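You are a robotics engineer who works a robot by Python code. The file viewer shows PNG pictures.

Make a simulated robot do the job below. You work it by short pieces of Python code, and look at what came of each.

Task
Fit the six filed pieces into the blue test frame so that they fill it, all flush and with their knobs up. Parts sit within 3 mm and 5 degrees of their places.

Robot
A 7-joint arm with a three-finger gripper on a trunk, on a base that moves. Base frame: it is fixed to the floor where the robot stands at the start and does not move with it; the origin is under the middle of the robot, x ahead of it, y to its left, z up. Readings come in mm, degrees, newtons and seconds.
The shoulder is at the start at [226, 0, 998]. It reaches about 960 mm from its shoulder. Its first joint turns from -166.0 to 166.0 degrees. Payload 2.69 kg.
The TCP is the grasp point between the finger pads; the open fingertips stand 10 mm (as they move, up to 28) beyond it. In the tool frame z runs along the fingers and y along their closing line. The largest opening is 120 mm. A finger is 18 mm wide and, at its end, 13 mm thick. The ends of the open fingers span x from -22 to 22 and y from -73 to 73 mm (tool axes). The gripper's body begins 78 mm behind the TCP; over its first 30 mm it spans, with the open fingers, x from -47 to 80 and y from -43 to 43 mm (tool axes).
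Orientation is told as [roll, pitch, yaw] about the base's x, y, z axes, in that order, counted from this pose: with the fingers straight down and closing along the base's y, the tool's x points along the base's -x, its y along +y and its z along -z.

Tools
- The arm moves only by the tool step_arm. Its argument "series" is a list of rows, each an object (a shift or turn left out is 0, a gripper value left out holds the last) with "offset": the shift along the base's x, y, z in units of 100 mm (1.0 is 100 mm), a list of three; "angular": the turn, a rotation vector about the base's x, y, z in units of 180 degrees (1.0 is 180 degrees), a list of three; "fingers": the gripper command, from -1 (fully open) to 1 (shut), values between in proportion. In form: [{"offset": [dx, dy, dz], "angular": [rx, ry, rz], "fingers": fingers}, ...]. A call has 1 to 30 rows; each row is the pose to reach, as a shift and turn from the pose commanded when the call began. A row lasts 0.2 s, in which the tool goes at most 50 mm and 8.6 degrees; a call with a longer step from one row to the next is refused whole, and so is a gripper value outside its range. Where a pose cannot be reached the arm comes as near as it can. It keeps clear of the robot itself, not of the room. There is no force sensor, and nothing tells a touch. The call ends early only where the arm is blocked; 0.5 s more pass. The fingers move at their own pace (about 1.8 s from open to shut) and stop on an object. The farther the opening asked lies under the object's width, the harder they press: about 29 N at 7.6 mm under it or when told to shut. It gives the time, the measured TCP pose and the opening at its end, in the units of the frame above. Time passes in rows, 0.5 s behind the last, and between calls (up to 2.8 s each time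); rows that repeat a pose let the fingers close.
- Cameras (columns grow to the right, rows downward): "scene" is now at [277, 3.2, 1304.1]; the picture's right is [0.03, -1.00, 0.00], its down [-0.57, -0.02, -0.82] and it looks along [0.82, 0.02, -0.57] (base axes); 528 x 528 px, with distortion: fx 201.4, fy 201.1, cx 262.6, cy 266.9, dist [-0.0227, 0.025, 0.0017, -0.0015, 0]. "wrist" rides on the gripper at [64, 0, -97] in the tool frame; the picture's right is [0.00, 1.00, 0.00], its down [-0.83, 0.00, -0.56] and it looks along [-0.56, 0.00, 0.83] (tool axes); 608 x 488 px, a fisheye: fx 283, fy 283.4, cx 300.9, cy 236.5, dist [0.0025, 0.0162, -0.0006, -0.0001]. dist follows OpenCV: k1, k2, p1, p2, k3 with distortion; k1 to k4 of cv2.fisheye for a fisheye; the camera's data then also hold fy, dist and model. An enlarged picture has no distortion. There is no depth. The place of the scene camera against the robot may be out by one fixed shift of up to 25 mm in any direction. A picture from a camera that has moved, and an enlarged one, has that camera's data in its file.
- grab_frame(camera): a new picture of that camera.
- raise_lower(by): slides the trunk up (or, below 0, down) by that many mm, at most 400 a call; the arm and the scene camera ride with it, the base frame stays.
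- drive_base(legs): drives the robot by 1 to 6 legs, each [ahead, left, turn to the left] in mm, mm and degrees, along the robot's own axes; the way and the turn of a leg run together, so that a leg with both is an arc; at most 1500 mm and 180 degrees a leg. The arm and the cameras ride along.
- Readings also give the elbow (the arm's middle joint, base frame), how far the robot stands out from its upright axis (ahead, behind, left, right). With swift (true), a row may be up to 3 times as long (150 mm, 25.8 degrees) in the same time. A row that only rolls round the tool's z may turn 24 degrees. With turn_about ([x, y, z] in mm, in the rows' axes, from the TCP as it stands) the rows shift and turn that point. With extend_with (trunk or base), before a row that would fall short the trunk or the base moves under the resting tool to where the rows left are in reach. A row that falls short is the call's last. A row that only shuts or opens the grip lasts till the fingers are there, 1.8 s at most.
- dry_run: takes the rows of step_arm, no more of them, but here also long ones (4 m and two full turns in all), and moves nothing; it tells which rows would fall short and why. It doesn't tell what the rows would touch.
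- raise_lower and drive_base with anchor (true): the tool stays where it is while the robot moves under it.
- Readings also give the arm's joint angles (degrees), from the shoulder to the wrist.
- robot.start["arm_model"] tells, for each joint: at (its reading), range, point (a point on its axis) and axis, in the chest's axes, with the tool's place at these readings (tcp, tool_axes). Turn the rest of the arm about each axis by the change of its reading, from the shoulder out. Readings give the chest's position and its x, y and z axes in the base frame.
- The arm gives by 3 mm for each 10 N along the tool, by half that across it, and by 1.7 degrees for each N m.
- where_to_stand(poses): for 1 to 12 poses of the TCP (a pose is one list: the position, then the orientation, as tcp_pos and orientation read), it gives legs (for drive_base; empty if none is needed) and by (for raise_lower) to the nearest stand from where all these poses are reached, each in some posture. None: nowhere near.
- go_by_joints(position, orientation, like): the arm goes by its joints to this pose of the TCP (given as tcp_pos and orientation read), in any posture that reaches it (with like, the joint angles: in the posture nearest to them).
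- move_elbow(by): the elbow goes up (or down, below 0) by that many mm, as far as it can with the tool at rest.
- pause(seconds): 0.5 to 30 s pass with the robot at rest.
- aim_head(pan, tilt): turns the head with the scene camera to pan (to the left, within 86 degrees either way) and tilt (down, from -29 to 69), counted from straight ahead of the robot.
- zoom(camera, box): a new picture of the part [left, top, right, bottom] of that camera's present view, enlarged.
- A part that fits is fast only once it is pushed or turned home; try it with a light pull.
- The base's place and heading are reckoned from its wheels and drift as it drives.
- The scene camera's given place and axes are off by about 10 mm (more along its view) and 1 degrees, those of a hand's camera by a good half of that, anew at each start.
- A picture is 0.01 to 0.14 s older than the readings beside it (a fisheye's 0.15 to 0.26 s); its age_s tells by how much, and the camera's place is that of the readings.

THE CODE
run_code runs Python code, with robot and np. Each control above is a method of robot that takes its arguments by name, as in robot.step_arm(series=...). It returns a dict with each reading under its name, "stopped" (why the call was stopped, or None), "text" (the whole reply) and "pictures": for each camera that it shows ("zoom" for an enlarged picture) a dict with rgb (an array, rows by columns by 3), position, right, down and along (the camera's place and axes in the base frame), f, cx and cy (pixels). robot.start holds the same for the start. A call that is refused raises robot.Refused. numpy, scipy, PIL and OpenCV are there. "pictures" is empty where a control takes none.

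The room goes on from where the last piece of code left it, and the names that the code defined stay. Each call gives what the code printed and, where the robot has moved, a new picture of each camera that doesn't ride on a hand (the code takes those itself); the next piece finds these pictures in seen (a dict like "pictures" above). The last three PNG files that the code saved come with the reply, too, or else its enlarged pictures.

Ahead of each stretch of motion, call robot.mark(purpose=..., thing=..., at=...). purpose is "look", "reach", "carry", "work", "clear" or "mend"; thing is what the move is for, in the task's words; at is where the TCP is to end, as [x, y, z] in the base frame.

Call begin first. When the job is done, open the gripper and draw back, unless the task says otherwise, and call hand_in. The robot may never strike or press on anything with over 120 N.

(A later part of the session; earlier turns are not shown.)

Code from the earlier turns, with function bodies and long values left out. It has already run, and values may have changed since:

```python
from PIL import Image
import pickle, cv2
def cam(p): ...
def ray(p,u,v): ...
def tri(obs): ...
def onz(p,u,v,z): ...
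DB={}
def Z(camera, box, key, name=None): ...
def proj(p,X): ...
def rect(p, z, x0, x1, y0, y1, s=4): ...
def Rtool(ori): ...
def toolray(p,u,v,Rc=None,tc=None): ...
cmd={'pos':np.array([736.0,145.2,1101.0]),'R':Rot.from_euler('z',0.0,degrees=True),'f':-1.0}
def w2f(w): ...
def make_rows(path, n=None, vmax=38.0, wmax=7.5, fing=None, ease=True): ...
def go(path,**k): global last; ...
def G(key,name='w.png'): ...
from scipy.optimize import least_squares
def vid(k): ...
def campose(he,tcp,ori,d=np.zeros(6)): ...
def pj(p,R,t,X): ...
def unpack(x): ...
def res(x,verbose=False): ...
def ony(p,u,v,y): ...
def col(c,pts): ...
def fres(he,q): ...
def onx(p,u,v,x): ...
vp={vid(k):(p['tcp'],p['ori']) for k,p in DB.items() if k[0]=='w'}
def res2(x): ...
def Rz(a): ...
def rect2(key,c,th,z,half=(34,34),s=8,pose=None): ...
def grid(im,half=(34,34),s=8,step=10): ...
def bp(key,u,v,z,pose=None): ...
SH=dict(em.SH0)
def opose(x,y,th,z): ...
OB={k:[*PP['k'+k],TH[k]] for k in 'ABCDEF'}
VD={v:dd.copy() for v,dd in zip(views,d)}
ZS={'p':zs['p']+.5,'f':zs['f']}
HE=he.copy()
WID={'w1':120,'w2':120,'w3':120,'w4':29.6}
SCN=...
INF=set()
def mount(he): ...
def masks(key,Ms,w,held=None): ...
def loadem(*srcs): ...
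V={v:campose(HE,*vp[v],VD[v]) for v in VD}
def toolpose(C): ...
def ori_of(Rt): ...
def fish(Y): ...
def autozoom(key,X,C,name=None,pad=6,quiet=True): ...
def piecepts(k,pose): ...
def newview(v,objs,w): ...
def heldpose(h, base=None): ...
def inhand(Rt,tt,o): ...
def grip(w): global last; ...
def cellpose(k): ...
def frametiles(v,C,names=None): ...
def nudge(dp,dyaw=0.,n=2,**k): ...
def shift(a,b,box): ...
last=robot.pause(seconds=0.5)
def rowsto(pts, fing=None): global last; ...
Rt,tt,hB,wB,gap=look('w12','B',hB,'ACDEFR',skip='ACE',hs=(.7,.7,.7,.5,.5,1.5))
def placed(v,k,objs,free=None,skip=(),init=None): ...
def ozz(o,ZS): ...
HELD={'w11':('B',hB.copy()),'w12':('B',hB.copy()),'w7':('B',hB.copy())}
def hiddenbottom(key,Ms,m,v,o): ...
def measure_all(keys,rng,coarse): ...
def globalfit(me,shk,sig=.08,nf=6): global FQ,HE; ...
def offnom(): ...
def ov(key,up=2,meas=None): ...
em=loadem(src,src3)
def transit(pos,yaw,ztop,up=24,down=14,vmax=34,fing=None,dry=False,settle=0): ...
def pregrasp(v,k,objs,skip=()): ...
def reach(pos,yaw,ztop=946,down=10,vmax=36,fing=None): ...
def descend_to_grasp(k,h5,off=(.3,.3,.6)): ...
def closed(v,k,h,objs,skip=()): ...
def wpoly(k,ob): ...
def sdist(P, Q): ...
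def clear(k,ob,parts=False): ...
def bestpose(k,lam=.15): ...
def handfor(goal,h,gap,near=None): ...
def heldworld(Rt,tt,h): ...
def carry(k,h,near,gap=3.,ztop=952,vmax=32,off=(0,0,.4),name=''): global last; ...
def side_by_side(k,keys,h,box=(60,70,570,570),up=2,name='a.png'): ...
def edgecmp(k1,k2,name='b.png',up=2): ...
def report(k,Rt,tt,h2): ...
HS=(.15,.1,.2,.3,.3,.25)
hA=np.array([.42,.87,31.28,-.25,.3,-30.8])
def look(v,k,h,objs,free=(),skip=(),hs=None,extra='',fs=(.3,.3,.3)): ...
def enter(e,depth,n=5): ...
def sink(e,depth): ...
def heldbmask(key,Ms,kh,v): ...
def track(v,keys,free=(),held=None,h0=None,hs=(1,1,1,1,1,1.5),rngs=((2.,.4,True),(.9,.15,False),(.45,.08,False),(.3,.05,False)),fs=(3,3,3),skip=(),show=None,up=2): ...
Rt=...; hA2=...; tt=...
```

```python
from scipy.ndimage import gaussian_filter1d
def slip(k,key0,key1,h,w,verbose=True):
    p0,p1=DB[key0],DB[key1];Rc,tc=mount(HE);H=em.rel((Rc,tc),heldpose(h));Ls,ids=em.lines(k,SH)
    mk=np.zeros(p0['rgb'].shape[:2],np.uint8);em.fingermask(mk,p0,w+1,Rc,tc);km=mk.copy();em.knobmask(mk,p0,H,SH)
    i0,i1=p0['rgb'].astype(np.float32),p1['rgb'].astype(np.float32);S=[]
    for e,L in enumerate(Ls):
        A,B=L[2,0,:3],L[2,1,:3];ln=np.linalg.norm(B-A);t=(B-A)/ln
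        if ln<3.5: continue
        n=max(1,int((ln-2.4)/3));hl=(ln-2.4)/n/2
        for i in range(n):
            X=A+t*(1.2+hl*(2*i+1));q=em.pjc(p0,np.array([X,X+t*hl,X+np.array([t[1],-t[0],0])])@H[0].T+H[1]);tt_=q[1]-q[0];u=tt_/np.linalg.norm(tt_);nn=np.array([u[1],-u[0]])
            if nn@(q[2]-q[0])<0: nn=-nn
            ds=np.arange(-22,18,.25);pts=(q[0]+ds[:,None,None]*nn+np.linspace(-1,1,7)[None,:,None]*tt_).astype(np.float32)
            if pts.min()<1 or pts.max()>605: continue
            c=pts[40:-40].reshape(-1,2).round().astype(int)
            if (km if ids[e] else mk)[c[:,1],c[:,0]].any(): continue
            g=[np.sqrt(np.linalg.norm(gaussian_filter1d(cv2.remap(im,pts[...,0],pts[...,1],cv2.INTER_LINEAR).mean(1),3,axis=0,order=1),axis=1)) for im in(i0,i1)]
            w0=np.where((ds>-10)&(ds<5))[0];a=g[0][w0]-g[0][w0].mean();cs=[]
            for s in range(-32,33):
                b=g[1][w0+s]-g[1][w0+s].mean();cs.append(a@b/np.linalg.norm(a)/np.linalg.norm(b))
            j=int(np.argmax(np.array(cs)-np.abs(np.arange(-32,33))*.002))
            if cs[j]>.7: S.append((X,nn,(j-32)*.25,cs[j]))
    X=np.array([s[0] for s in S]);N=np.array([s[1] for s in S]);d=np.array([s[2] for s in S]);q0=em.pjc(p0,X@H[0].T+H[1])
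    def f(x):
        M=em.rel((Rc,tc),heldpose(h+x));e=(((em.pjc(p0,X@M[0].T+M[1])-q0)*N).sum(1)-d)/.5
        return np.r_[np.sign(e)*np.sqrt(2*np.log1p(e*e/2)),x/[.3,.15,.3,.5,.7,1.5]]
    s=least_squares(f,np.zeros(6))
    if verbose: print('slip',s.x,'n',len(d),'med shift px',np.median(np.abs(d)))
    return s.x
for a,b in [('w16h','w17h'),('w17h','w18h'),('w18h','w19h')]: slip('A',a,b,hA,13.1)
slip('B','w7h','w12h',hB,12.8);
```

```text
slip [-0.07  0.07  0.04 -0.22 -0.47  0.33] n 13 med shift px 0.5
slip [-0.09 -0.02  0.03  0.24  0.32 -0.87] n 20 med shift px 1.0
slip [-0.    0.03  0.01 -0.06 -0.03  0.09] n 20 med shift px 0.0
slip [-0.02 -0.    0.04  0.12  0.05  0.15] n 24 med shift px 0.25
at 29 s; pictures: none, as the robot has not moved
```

```python
def release(e,depth,name):
    rowsto([(e[0],e[1],-depth*.3,e[2]),(e[0],e[1],-depth,e[2])])
    robot.mark(purpose='clear',thing=name,at=[float(x) for x in cmd['pos']+[0,0,27]])
    rowsto([(0,0,0,0),(0,0,8,0),(0,0,22,0),(0,0,27,0),(0,0,27,0)],fing=w2f(28))
def placed(v,k,objs,free=None,skip=(),init=None,extra=''):
    INF.add(k)
    if init is not False: OB[k]=list(init if init is not None else cellpose(k))
    C=newview(v,objs,last['width']);G(v,None);VD[v][:3]=cmd['pos']-vp[v][0]
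    Z('wrist',[235,95,375,235],v+'h');ks=[v+'h']+frametiles(v,C)
    for o in extra:
        X=piecepts(o,opose(*OB[o],ozz(o,ZS)));ks+=[q for q in [autozoom(v+o,X,C)] if q]
    Rt,tt,_=track(v,ks,free=free or [k],skip=skip,show=[(v+'h','a.png')],fs=(.6,.6,1),up=1.6);offnom()
    return Rt,tt
OB['A1']=list(OB['A'])
for v in SCN:
    if int(v[1:])<=15: SCN[v]=[('A1' if o=='A' else o) for o in SCN[v]]
release([-.15,.35,.25],1.1,'filed piece with the V tab and dovetail slot')
Rt,tt=placed('w20','A','ABCDEFR',skip='CE',free=['A','B'],extra='B')
```

```text
t 29.6 stopped None cmd [933.4  191.63 909.69] 39.81 read [932.8, 192.0, 910.6] [0.0, -0.2, 39.8] w 13.1 J [27.4, 101.5, -78.7, 95.4, -77.4, 99.7, -149.5]
t 31.3 stopped None cmd [933.4  191.63 936.69] 39.81 read [933.4, 193.1, 937.5] [0.1, -0.2, 39.8] w 28.5 J [26.8, 103.4, -76.9, 93.3, -75.5, 101.7, -150.1]
w20h 3.89 times; it has an f, cx and cy of its own (608, 608, 3) 1099.9 285.2 613.8
A [932.06 191.84   8.61] moved [-0.68 -0.12  0.  ] sd [0.07 0.06 0.13]
B [939.86 146.19   8.75] moved [-0.02  0.02  0.04] sd [0.06 0.05 0.09]
tool [933.75 192.08 936.21] [ 0.13  0.06 39.78] minus cmd [ 0.34  0.45 -0.48] -0.02 sd [0.13 0.1  0.08 0.07 0.07 0.03]
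h:A 82/0.08 h:B 35/0.19 h:R 10/0.02 r0:A 19/0.14 r0:R 82/0.03 r1:A 16/0.04 r1:B 60/0.05 r1:R 70/0.01 r2:A 81/0.05 r2:B 53/0.09 r2:R 39/0.04 r3:A 64/0.04 r3:B 92/0.06 r3:F 47/0.05 r3:R 64/0.02 B:A 15/0.28 B:B 94/0.05 B:R 27/0.04
A off nominal (u,v,deg) [ 0.01 -0.69  0.  ]
B off nominal (u,v,deg) [0.39 0.2  0.15]
at 31 s; pictures: scene, a.png
```

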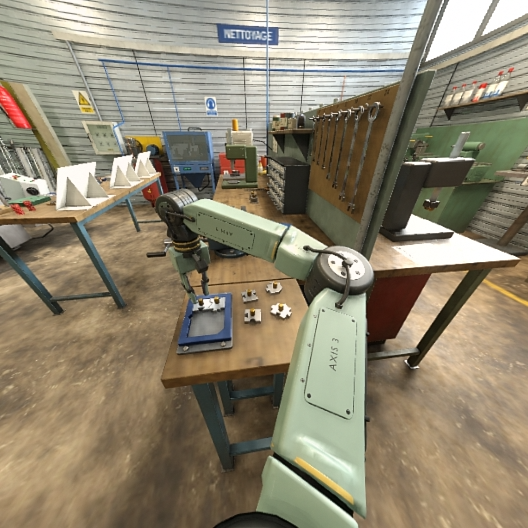

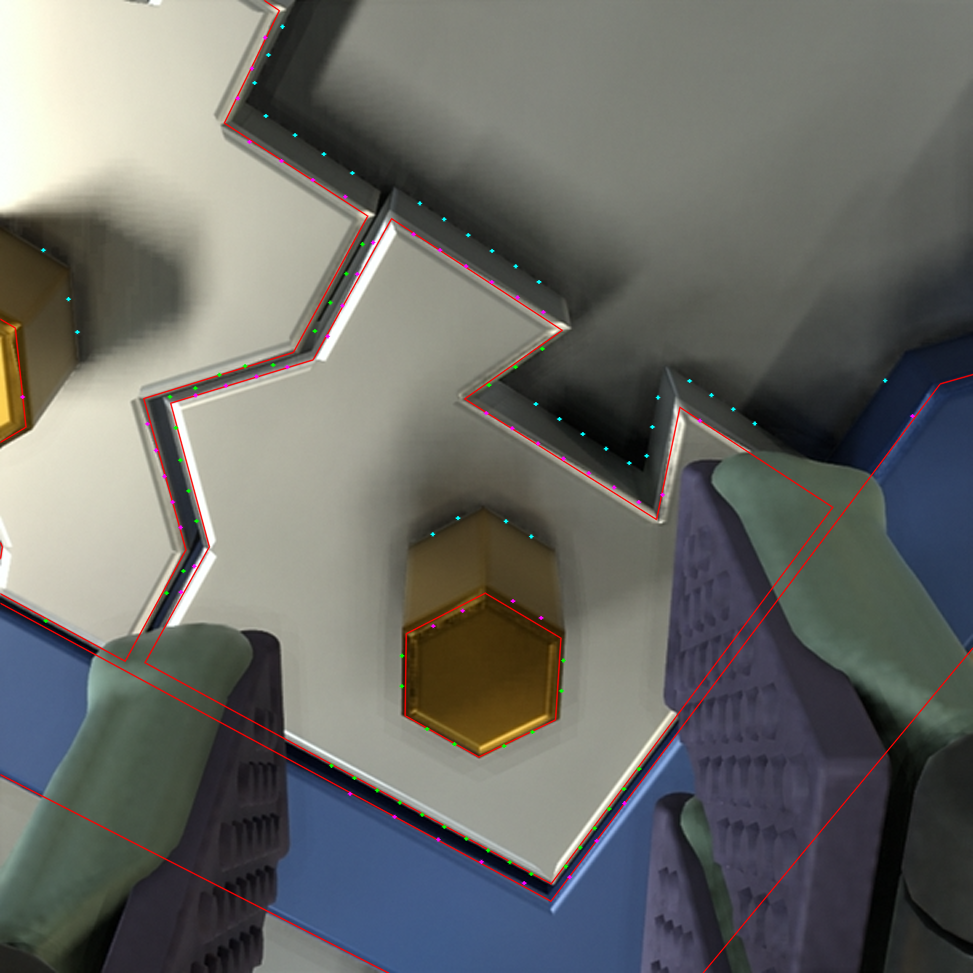

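```python
gC=bestpose('C');print(gC-cellpose('C'),clear('C',gC,True))
yC=OB['C'][2]+30.5
robot.mark(purpose='reach',thing='filed piece with the dovetail, round and V tabs',at=[float(OB['C'][0]),float(OB['C'][1]),902.5])
def reach(pos,yaw,ztop=946,down=9,vmax=36,fing=None):
    p0=cmd['pos'].copy();y0=cmd['yaw'];pos=np.array(pos,float);L=np.linalg.norm((pos-p0)[:2]);a=min(.3,32/L)
    mixp=lambda f,z: np.r_[p0[:2]*(1-f)+pos[:2]*f,z]
    rows,Q=make_rows([(mixp(a,ztop),y0+(yaw-y0)*a),(mixp(1-a,ztop),y0+(yaw-y0)*(1-a)),(pos+[0,0,2],yaw)],vmax=vmax,wmax=8.2)
    Q=np.vstack([Q,np.r_[pos,yaw]]);pts=[np.r_[q[:3]-p0,q[3]-y0] for q in Q]
    t=robot.dry_run(series=[{'offset':[float(x)/100 for x in p[:3]],'angular':[0.,0.,float(p[3])/180]} for p in pts])['text'];print(len(pts),t)
    if 'every row is in reach' in t: rowsto(pts,fing=fing)
    else: print(Q)
reach([OB['C'][0],OB['C'][1],926],yC,fing=w2f(30))
Rt,tt,h=pregrasp('w21','C','ABCDEFR',skip='AB')
```

```text
[-0.49 -0.35  0.04] {'R': 0.39, 'B': 1.48, 'A': 0.43}
19 every row is in reach
t 35.5 stopped None cmd [920.55 -44.99 926.  ] -90.21 read [920.8, -45.3, 926.6] [0.1, 0.0, -90.0] w 30.2 J [61.2, 109.6, -80.6, 104.3, -68.7, 93.8, -44.4]
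w21h 2.94 times; it has an f, cx and cy of its own (608, 608, 3) 832.6 289.0 516.5
C [ 920.33  -45.   -120.81] moved [-0.22 -0.01 -0.1 ] sd [0.08 0.13 0.19]
tool [920.07 -44.69 926.63] [  0.2   -0.2  -90.23] minus cmd [-0.48  0.3   0.63] -0.02 sd [0.11 0.12 0.15 0.1  0.08 0.03]
h:C 88/0.08 D:D 85/0.06 E:E 134/0.10
in tool frame [ -0.11   0.07  55.62   0.2    0.2  -30.58]
at 36 s; pictures: scene, w.png, a.png
```

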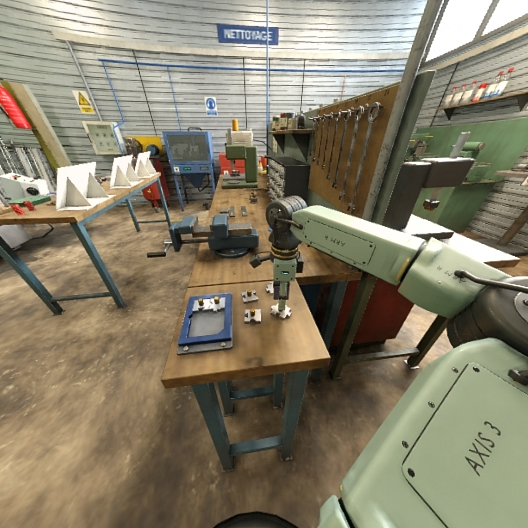

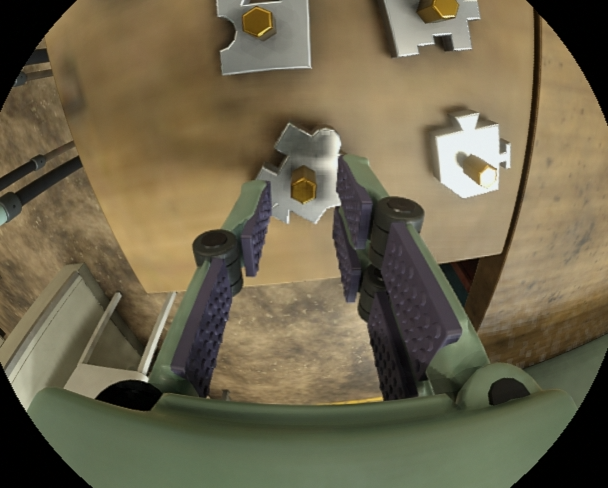

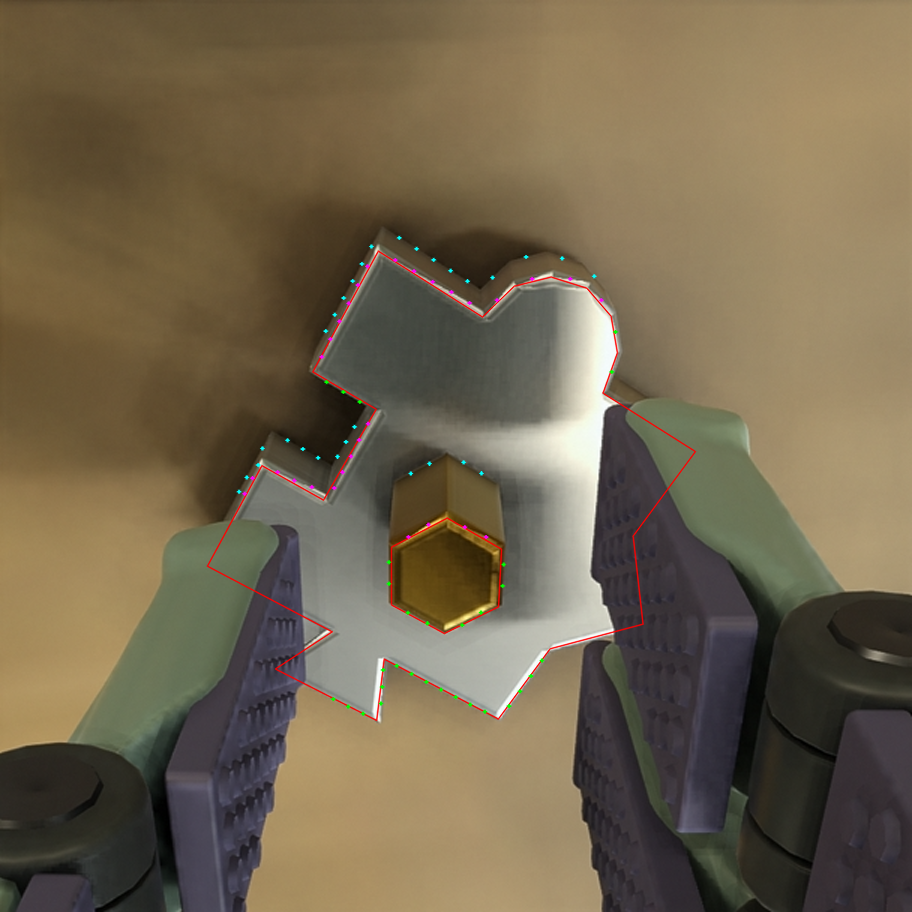

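```python
descend_to_grasp('C',-30.5,off=(-.2,.3,.5))
Rt,tt,h=pregrasp('w22','C','ABCDEFR',skip='AB')
if np.abs(h[:2]-[.5,.8]).max()<2 and 30<h[2]<34.5:
    Rt,tt,hC=closed('w23','C',h,'ABCDEFR',skip='AB');print('piece top z',(tt+Rt@hC[:3])[2],'on table',ZS['p'])
```

```text
t 36.7 stopped None cmd [919.73 -45.79 902.01] -90.31 read [918.3, -45.0, 902.9] [0.1, 0.0, -89.9] w 30.2 J [61.5, 108.0, -82.5, 106.1, -70.6, 91.9, -43.8]
w22h 2.94 times; it has an f, cx and cy of its own (608, 608, 3) 832.6 289.0 516.5
C [ 920.36  -44.97 -120.75] moved [0.03 0.03 0.06] sd [0.09 0.15 0.21]
tool [918.85 -45.13 902.45] [  0.21  -0.14 -90.07] minus cmd [-0.88  0.66  0.43] 0.24 sd [0.09 0.1  0.16 0.11 0.08 0.04]
h:C 74/0.08 D:D 72/0.14 E:E 123/0.08
in tool frame [  0.24   1.39  31.44   0.21   0.14 -30.68]
stopped None read [918.4, -45.0, 902.8] [0.1, 0.0, -90.0] w 12.9
37.7
w23h 3.69 times; it has an f, cx and cy of its own (608, 608, 3) 1044.5 286.4 516.0
tool [918.88 -45.19 902.5 ] [  0.18  -0.18 -90.09] minus cmd [-0.84  0.6   0.49] 0.21 sd [0.1  0.11 0.21 0.13 0.1  0.04]
h:H 84/0.05 D:D 72/0.13 E:E 123/0.07
held [  0.5    1.02  31.11  -0.55  -0.5  -29.97] sd [0.15 0.1  0.32 0.33 0.29 0.3 ]
piece top z 871.3897143057815 on table 871.0118911427454
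at 38 s; pictures: scene, w.png, a.png
```

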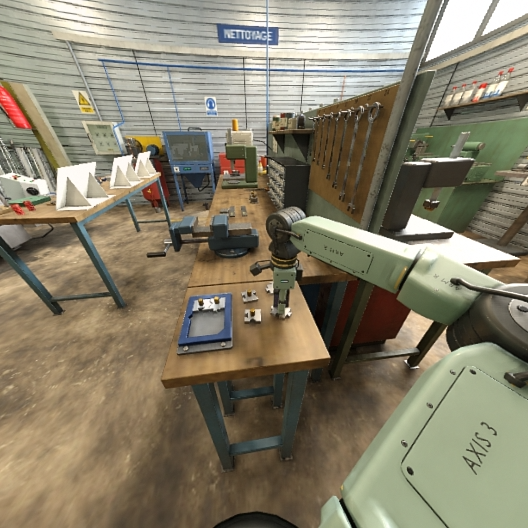

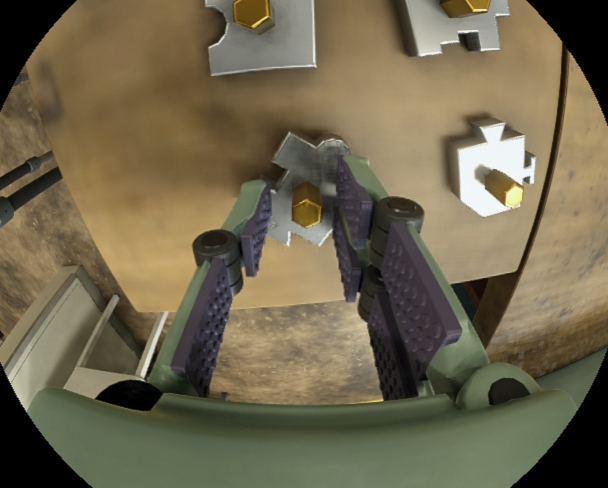

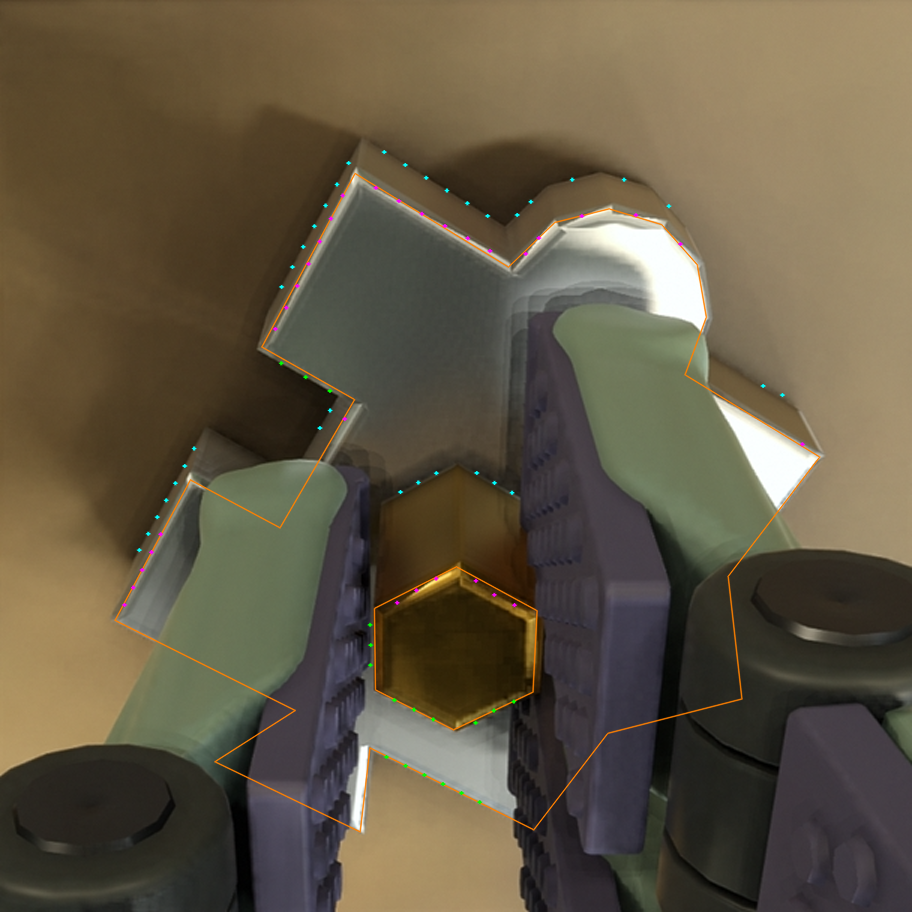

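```python
def fitheld(keys,k,h0,hs,w,rngs=((.6,.1),(.3,.05))):
    Rc,tc=mount(HE);x=np.array(h0,float);L=em.lines(k,SH)[0]
    for rng,sig in rngs:
        H=em.rel((Rc,tc),heldpose(x));me={}
        for key in keys:
            m,km,kh=masks(key,{},w,(k,H));k2=np.zeros_like(m);em.fingermask(k2,DB[key],w+4,Rc,tc)
            me[key]=em.measure(DB[key],k,H,SH,kh,k2,rng,step=2.)
        def f(x):
            H=em.rel((Rc,tc),heldpose(x));r=[(x-h0)/hs]
            for key,m in me.items():
                if len(m)==0: continue
                e=em.eres(DB[key],L,H,m)/np.hypot(sig,.5/m[:,5]);r.append(np.sign(e)*np.sqrt(2*np.log1p(e*e/2))*m[:,4]*.5)
            return np.concatenate(r)
        s=least_squares(f,x);x=s.x
    return x,round(s.cost,2),sum(len(m) for m in me.values())
print('pre',h,fitheld(['w22h'],'C',h,np.array([1,1,1.5,1,1,1.5]),30.2))
Z('wrist',[240,125,335,215],'w23h1');Z('wrist',[290,125,375,215],'w23h2');Z('wrist',[262,170,352,260],'w23h3')
for ks in (['w23h'],['w23h1','w23h2','w23h3']):
    print('free',fitheld(ks,'C',hC,np.array([1,1,1.5,1,1,1.5]),12.9))
    print('flat',fitheld(ks,'C',np.r_[.4,1,31.47,.18,.18,-30.],np.array([1,1,.05,.1,.1,1.5]),12.9))
```

```text
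pre [  0.24   1.39  31.44   0.21   0.14 -30.68] (array([  0.34,   1.41,  31.35,   0.26,  -0.05, -30.74]), np.float64(4.16), 95)
w23h1 6.00 times; it has an f, cx and cy of its own (608, 608, 3) 1697.5 391.4 726.4
w23h2 6.16 times; it has an f, cx and cy of its own (608, 608, 3) 1743.6 92.5 740.6
w23h3 6.57 times; it has an f, cx and cy of its own (608, 608, 3) 1858.9 261.9 450.4
free (array([  0.51,   1.08,  31.05,  -0.77,  -0.66, -29.78]), np.float64(3.12), 83)
flat (array([  0.34,   0.83,  31.47,   0.17,   0.16, -30.54]), np.float64(5.07), 80)
free (array([  0.59,   1.02,  30.68,  -1.21,  -0.42, -29.8 ]), np.float64(7.12), 131)
flat (array([  0.31,   0.83,  31.46,   0.16,   0.16, -30.75]), np.float64(11.0), 127)
at 38 s; pictures: 213_zoom.png, 214_zoom.png, 215_zoom.png
```

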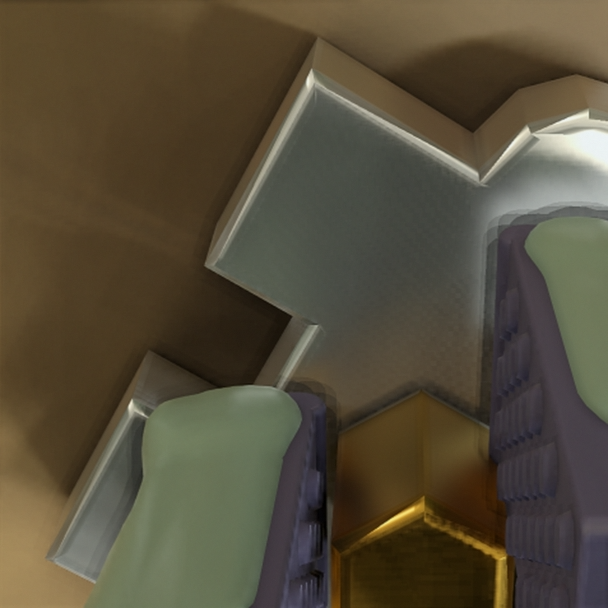

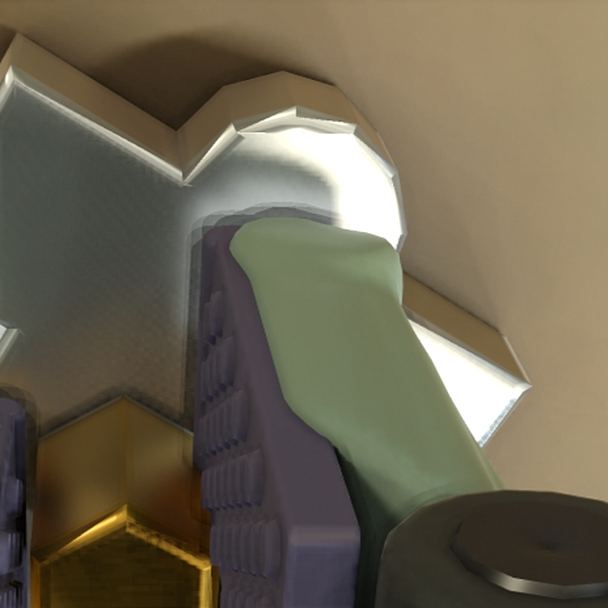

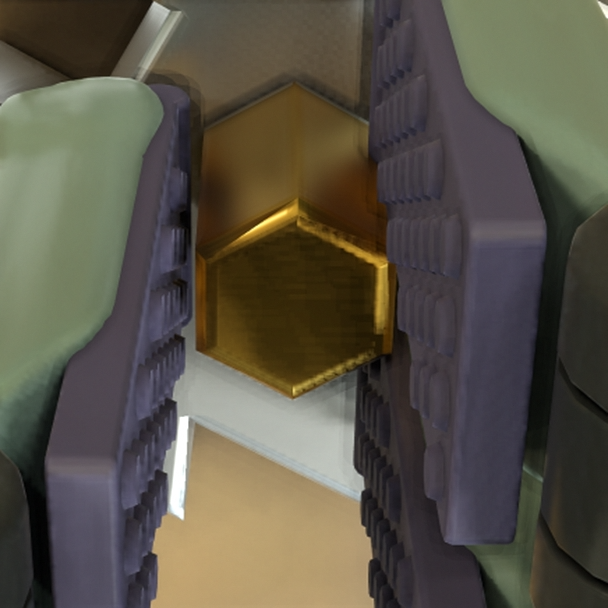

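```python
def regrid(key,like):
    p,q=DB[key],DB[like];u,v=np.meshgrid(np.arange(608),np.arange(608));s=p['f']/q['f']
    r=dict(q);r.pop('fl',None);r['rgb']=cv2.remap(p['rgb'],((u-q['cx'])*s+p['cx']).astype(np.float32),((v-q['cy'])*s+p['cy']).astype(np.float32),cv2.INTER_CUBIC);DB[key+'~']=r;return key+'~'
k0=regrid('w22h','w23h');edgecmp(k0,'w23h',up=2)
Z('scene',[238,262,318,342],'s23','a.png');
```

```text
s23 6.57 times; it has an f, cx and cy of its own (528, 528, 3) 1324.0 161.8 32.3
at 38 s; pictures: b.png, a.png
```

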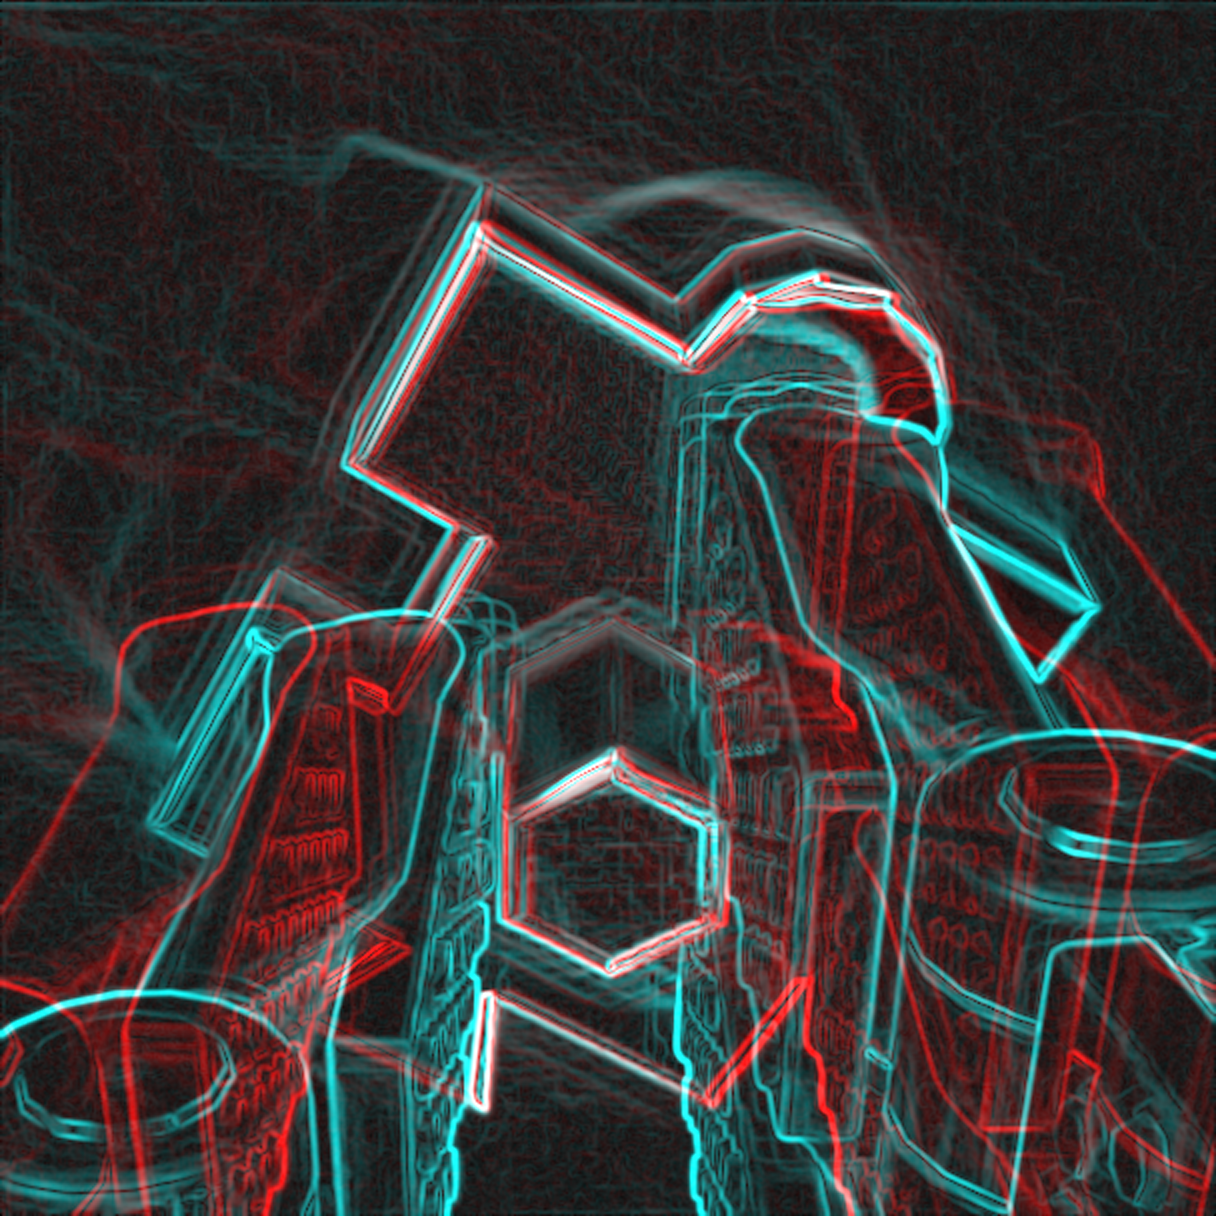

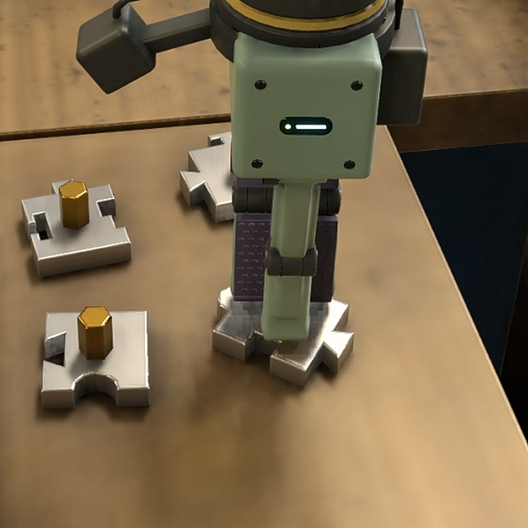

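```python
def slip(k,key0,key1,h,w,w0=None,pri=(.3,.15,.3,.5,.7,1.5),verbose=True,rad=32):
    p0,p1=DB[key0],DB[key1];Rc,tc=mount(HE);H=em.rel((Rc,tc),heldpose(h));Ls,ids=em.lines(k,SH)
    mk=np.zeros(p0['rgb'].shape[:2],np.uint8);em.fingermask(mk,p0,w+1,Rc,tc)
    if w0: em.fingermask(mk,p0,w0+1,Rc,tc)
    km=mk.copy();em.knobmask(mk,p0,H,SH)
    i0,i1=p0['rgb'].astype(np.float32),p1['rgb'].astype(np.float32);S=[]
    for e,L in enumerate(Ls):
        A,B=L[2,0,:3],L[2,1,:3];ln=np.linalg.norm(B-A);t=(B-A)/ln
        if ln<3.5: continue
        n=max(1,int((ln-2.)/2));hl=(ln-2.)/n/2
        for i in range(n):
            X=A+t*(1.+hl*(2*i+1));q=em.pjc(p0,np.array([X,X+t*hl,X+np.array([t[1],-t[0],0])])@H[0].T+H[1]);tt_=q[1]-q[0];u=tt_/np.linalg.norm(tt_);nn=np.array([u[1],-u[0]])
            if nn@(q[2]-q[0])<0: nn=-nn
            ds=np.arange(-26,22,.25);pts=(q[0]+ds[:,None,None]*nn+np.linspace(-1,1,7)[None,:,None]*tt_).astype(np.float32)
            if pts.min()<1 or pts.max()>605: continue
            c=pts[64:-68].reshape(-1,2).round().astype(int)
            if (km if ids[e] else mk)[c[:,1],c[:,0]].any(): continue
            g=[np.sqrt(np.linalg.norm(gaussian_filter1d(cv2.remap(im,pts[...,0],pts[...,1],cv2.INTER_LINEAR).mean(1),3.5,axis=0,order=1),axis=1)) for im in(i0,i1)]
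            w_=np.where((ds>-10)&(ds<6))[0];a=g[0][w_]-g[0][w_].mean();cs=[]
            for s in range(-rad,rad+1):
                b=g[1][w_+s]-g[1][w_+s].mean();cs.append(a@b/np.linalg.norm(a)/np.linalg.norm(b))
            j=int(np.argmax(np.array(cs)-np.abs(np.arange(-rad,rad+1))*.002))
            if cs[j]>.7: S.append((X,nn,(j-rad)*.25,cs[j]))
    X=np.array([s[0] for s in S]);N=np.array([s[1] for s in S]);d=np.array([s[2] for s in S]);q0=em.pjc(p0,X@H[0].T+H[1])
    def f(x,raw=False):
        M=em.rel((Rc,tc),heldpose(h+x));e=(((em.pjc(p0,X@M[0].T+M[1])-q0)*N).sum(1)-d)/.35
        if raw: return e*.35
        return np.r_[np.sign(e)*np.sqrt(2*np.log1p(e*e/2)),x/np.array(pri)]
    s=least_squares(f,np.zeros(6));sd=np.sqrt(np.diag(np.linalg.inv(s.jac.T@s.jac)))
    if verbose: print('slip',s.x,'sd',sd,'n',len(d),'med shift px',np.median(np.abs(d)),'res',np.median(np.abs(f(s.x,True))).round(2))
    return s.x
dx=slip('C',k0,'w23h',h,12.9,30.2,pri=(1,1,.5,.7,.7,2));print(h+dx)
```

```text
slip [ 0.02 -0.39 -0.09  0.03 -0.1   0.46] sd [0.04 0.05 0.1  0.16 0.09 0.11] n 30 med shift px 2.75 res 0.07
[  0.26   1.    31.35   0.24   0.04 -30.22]
at 38 s; pictures: none, as the robot has not moved
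```

```python
hC=np.array([.28,.95,31.38,.2,.05,-30.3])
OB['C1']=list(OB['C'])
for v in SCN: SCN[v]=[('C1' if o=='C' else o) for o in SCN[v]]
TIGHT=(.02,.02,.02,.02,.02,.02)
def look(v,k,h,ref,objs,free=(),skip=(),extra='',fs=(.3,.3,.3),pri=(.2,.15,.2,.4,.5,1.),show=True):
    C=newview(v,objs,last['width']);G(v,None)
    VD[v][:3]=cmd['pos']+[0,0,.5]-vp[v][0]
    Z('wrist',[230,110,380,260],v+'h');ks=[v+'h']+frametiles(v,C)
    for o in extra:
        X=piecepts(o,opose(*OB[o],ozz(o,ZS)));ks+=[q for q in [autozoom(v+o,X,C)] if q]
    h2=h+slip(k,ref,v+'h',h,last['width'],pri=pri)
    Rt,tt,_=track(v,ks,held=k,h0=h2,hs=TIGHT,free=free,skip=skip,show=[(v+'h','a.png')] if show else None,up=1.6,fs=fs)
    err,gap=report(k,Rt,tt,h2);return Rt,tt,h2,err,gap
Q=carry('C',hC,39,gap=2.6,name='filed piece with the dovetail, round and V tabs, to the middle left of the test frame')
Rt,tt,h2,err,gap=look('w24','C',hC,'w23h','ABDEFR',skip='E',free=['A'],extra='B');offnom();edgecmp('w23h','w24h',up=1.5)
```

```text
goal [886.83 184.74   8.64] minus nominal [-0.49 -0.35  0.04] {'R': 0.39, 'B': 1.48, 'A': 0.43} hand [887.64 184.17 924.63] 38.94056244017543
25 every row is in reach
t 42.8 stopped None cmd [887.64 184.17 924.63] 38.94 read [886.9, 184.8, 925.6] [0.0, 0.0, 39.0] w 12.9 J [31.1, 102.7, -75.7, 104.1, -74.0, 100.3, -142.8]
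w24h 3.69 times; it has an f, cx and cy of its own (608, 608, 3) 1044.5 286.4 516.0
slip [-0.24  0.2   0.31  0.05  0.17  0.02] sd [0.06 0.09 0.15 0.33 0.19 0.18] n 14 med shift px 0.75 res 0.21
A [932.02 191.93   8.7 ] moved [-0.04  0.09  0.09] sd [0.29 0.08 0.26]
tool [888.12 183.98 925.84] [ 0.02  0.15 39.  ] minus cmd [ 0.48 -0.19  1.2 ] 0.06 sd [0.08 0.09 0.06 0.08 0.06 0.03]
h:A 8/0.03 h:B 19/0.02 h:R 7/0.23 h:H 77/0.19 r0:R 81/0.03 r1:B 29/0.05 r1:R 90/0.02 r2:A 13/0.03 r2:B 33/0.04 r2:R 12/0.03 r3:B 80/0.09 r3:R 54/0.03 B:B 83/0.08 B:R 20/0.01
held [  0.04   1.14  31.69   0.25   0.22 -30.28] sd [0.02 0.02 0.02 0.02 0.02 0.02]
piece [887.26 184.72   8.72] gap 3.1 tilt [0.14 0.4 ] best minus piece [-0.44  0.01 -0.  ] nominal minus piece [ 0.05  0.36 -0.12] clearance {'R': 0.71, 'B': 1.08, 'A': -0.02} at best {'R': 0.37, 'B': 1.46, 'A': 0.41}
A off nominal (u,v,deg) [-0.08 -0.71  0.1 ]
B off nominal (u,v,deg) [0.39 0.2  0.15]
at 43 s; pictures: scene, a.png, b.png
```

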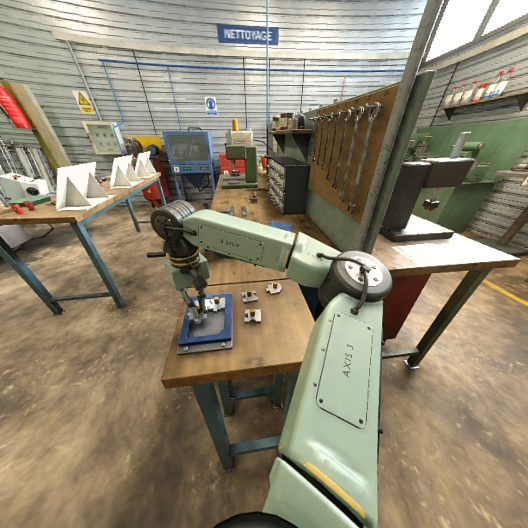

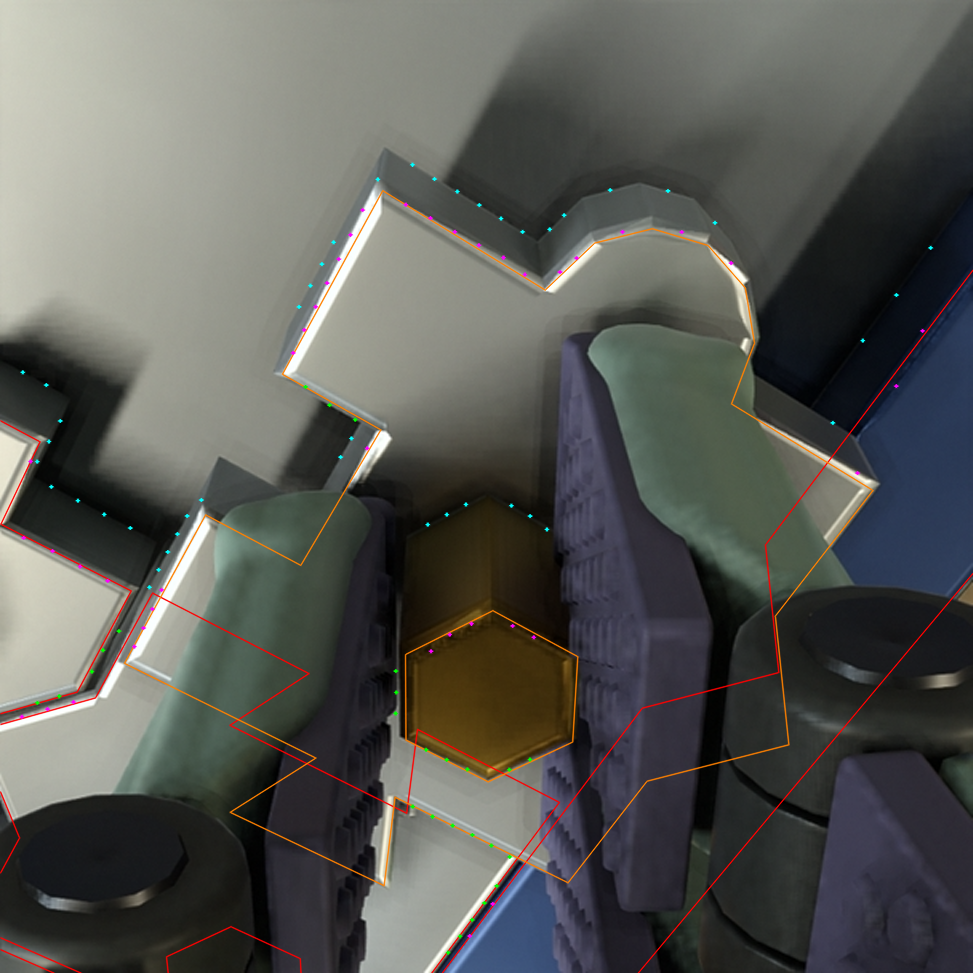

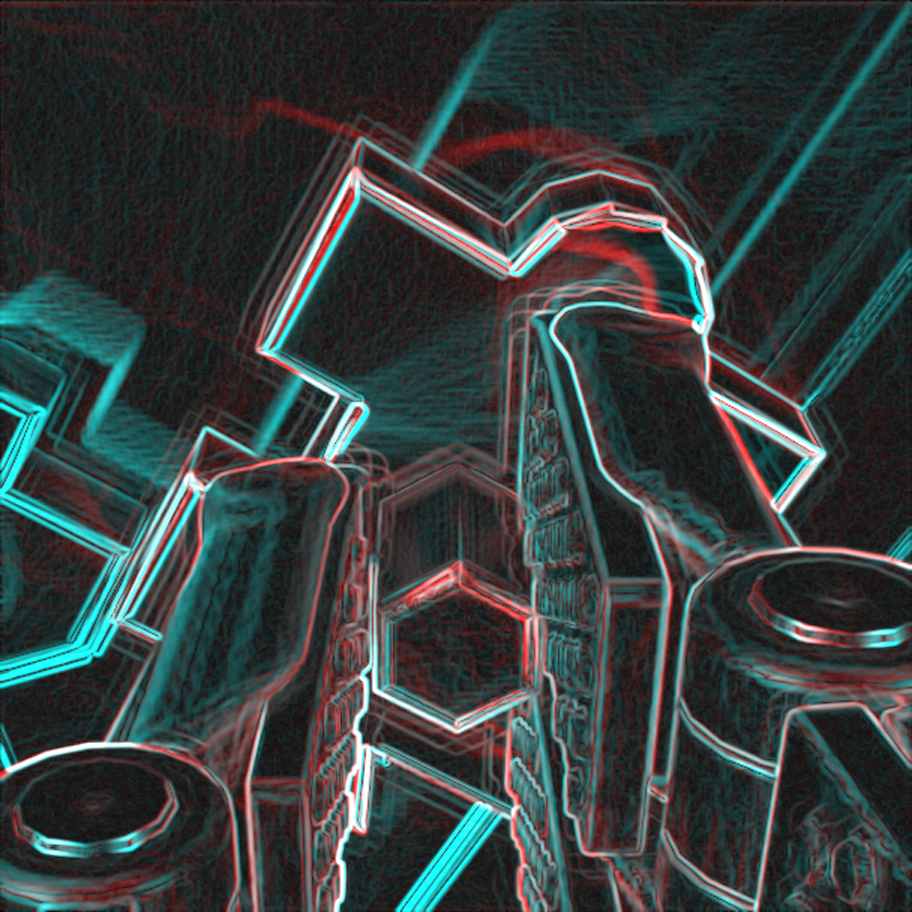

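```python
enter([0.0,0.2,0.0],4.7,n=4)
Rt,tt,h2,err,gap=look('w25','C',hC,'w24h','ABDEFR',skip='E',extra='B');edgecmp('w24h','w25h',up=1.5)
```

```text
t 44.2 stopped None cmd [887.64 184.37 919.93] 38.94 read [886.7, 185.4, 920.1] [0.1, 0.1, 39.0] w 12.9 J [31.2, 102.3, -76.2, 104.4, -74.4, 99.9, -142.8]
w25h 3.69 times; it has an f, cx and cy of its own (608, 608, 3) 1044.5 286.4 516.0
slip [ 0.   -0.   -0.01  0.04  0.01  0.  ] sd [0.02 0.03 0.07 0.14 0.07 0.08] n 31 med shift px 0.0 res 0.01
tool [887.62 184.13 920.9 ] [ 0.08  0.13 38.93] minus cmd [-0.02 -0.24  0.97] -0.01 sd [0.07 0.08 0.06 0.07 0.05 0.03]
h:A 6/0.05 h:B 14/0.01 h:R 7/0.24 h:H 81/0.13 r0:R 81/0.03 r1:B 29/0.05 r1:R 90/0.02 r2:A 12/0.03 r2:B 29/0.04 r2:R 14/0.03 r3:B 76/0.10 r3:F 5/0.03 r3:R 54/0.02 B:B 77/0.08 B:R 20/0.01
held [  0.28   0.95  31.38   0.24   0.06 -30.3 ] sd [0.02 0.02 0.02 0.02 0.02 0.02]
piece [886.71 184.63   8.63] gap -1.53 tilt [0.05 0.24] best minus piece [0.12 0.1  0.09] nominal minus piece [ 0.6   0.45 -0.03] clearance {'R': 0.37, 'B': 1.55, 'A': 0.24} at best {'R': 0.37, 'B': 1.46, 'A': 0.41}
at 44 s; pictures: scene, a.png, b.png
```

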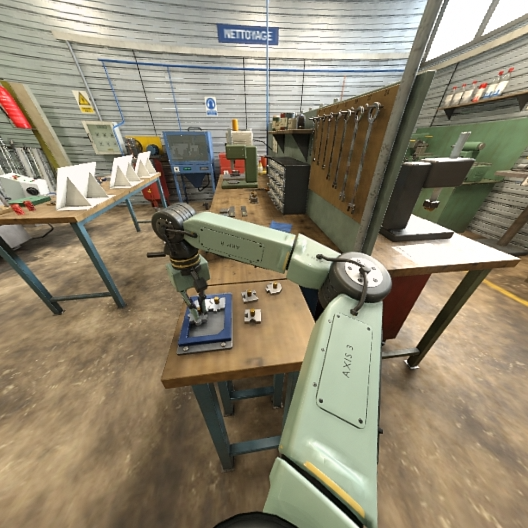

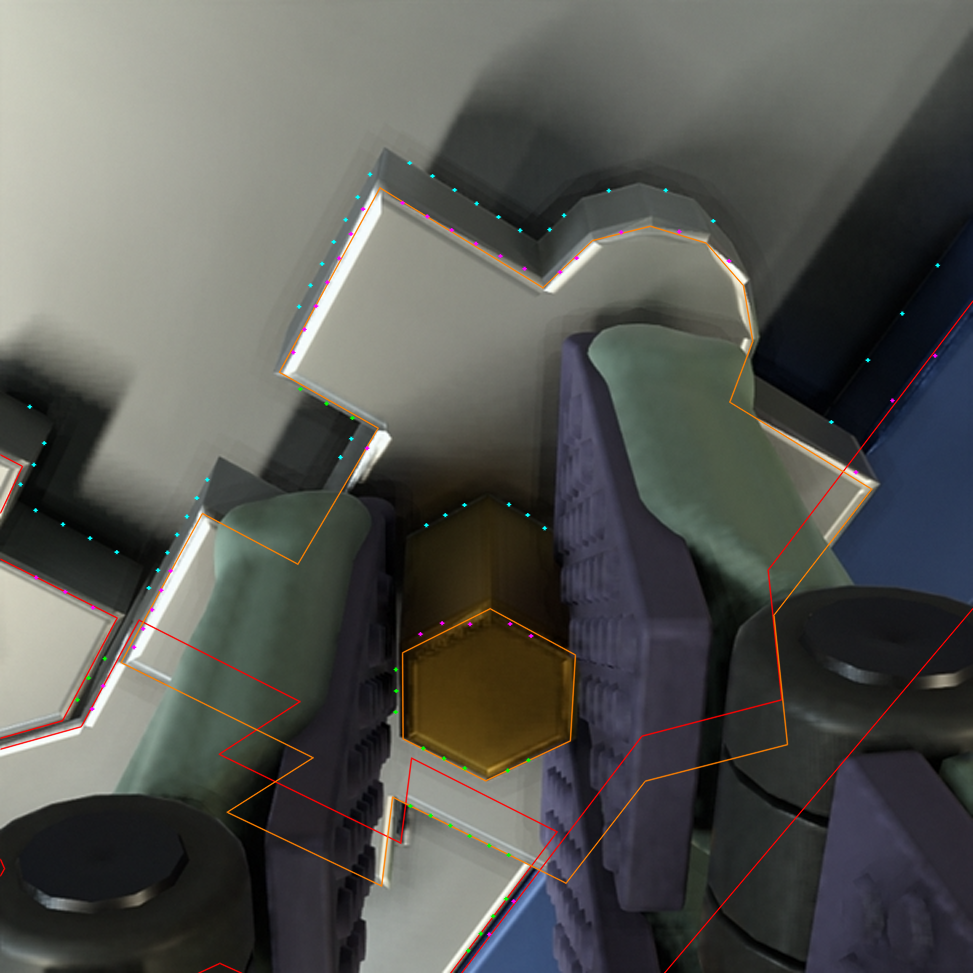

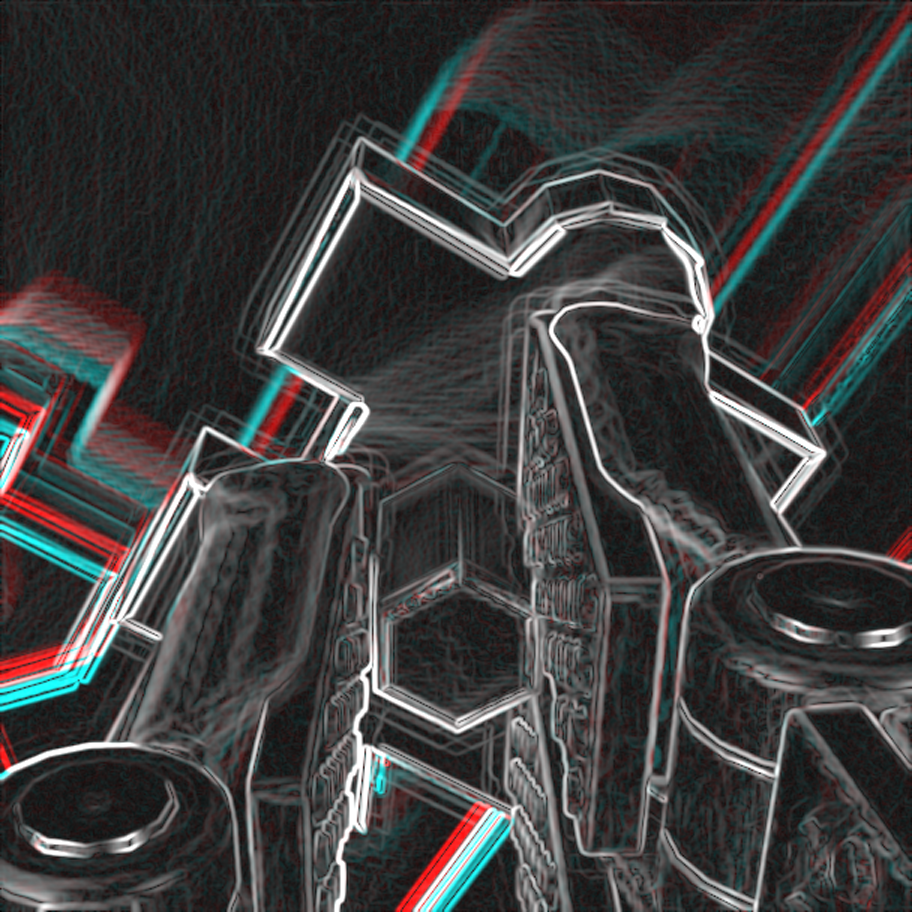

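```python
def sink(e,depth):
    pts=[(e[0]*a,e[1]*a,-depth*f,e[2]*a) for a,f in((.1,.2),(.5,.5),(1,.8),(1,1),(1,1),(1,1))];rowsto(pts)
sink([.65,.35,0.],10.3)
Rt,tt,h2,err,gap=look('w26','C',hC,'w24h','ABDEFR',skip='E',extra='B',free=['A'],fs=(.5,.5,.5));offnom()
```

```text
t 45.4 stopped None cmd [888.29 184.72 909.63] 38.94 read [888.2, 185.2, 910.1] [0.0, 0.0, 39.0] w 12.9 J [31.1, 101.6, -77.0, 104.8, -75.3, 99.2, -142.7]
w26h 3.69 times; it has an f, cx and cy of its own (608, 608, 3) 1044.5 286.4 516.0
slip [ 0.   -0.   -0.02 -0.03 -0.05 -0.  ] sd [0.03 0.03 0.11 0.15 0.16 0.09] n 26 med shift px 0.0 res 0.01
A [932.06 191.86   8.93] moved [ 0.04 -0.07  0.23] sd [0.48 0.1  0.24]
tool [888.66 184.79 910.67] [ 0.09  0.18 38.95] minus cmd [0.37 0.07 1.04] 0.01 sd [0.07 0.07 0.06 0.07 0.05 0.03]
h:A 5/0.01 h:B 7/0.01 h:H 80/0.11 r0:R 80/0.03 r1:B 35/0.03 r1:R 94/0.02 r2:A 18/0.02 r2:B 27/0.07 r2:R 15/0.06 r3:B 75/0.10 r3:R 53/0.03 B:B 75/0.09 B:R 19/0.08
held [  0.29   0.95  31.37   0.17   0.   -30.31] sd [0.02 0.02 0.02 0.02 0.02 0.02]
piece [887.72 185.29   8.64] gap -11.74 tilt [0.09 0.18] best minus piece [-0.9  -0.7   0.23] nominal minus piece [-0.41 -0.2  -0.04] clearance {'R': 0.17, 'B': 1.23, 'A': -0.56} at best {'R': 0.39, 'B': 1.39, 'A': 0.45}
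A off nominal (u,v,deg) [-0.   -0.68  0.33]
B off nominal (u,v,deg) [0.39 0.2  0.15]
at 45 s; pictures: scene, a.png
```

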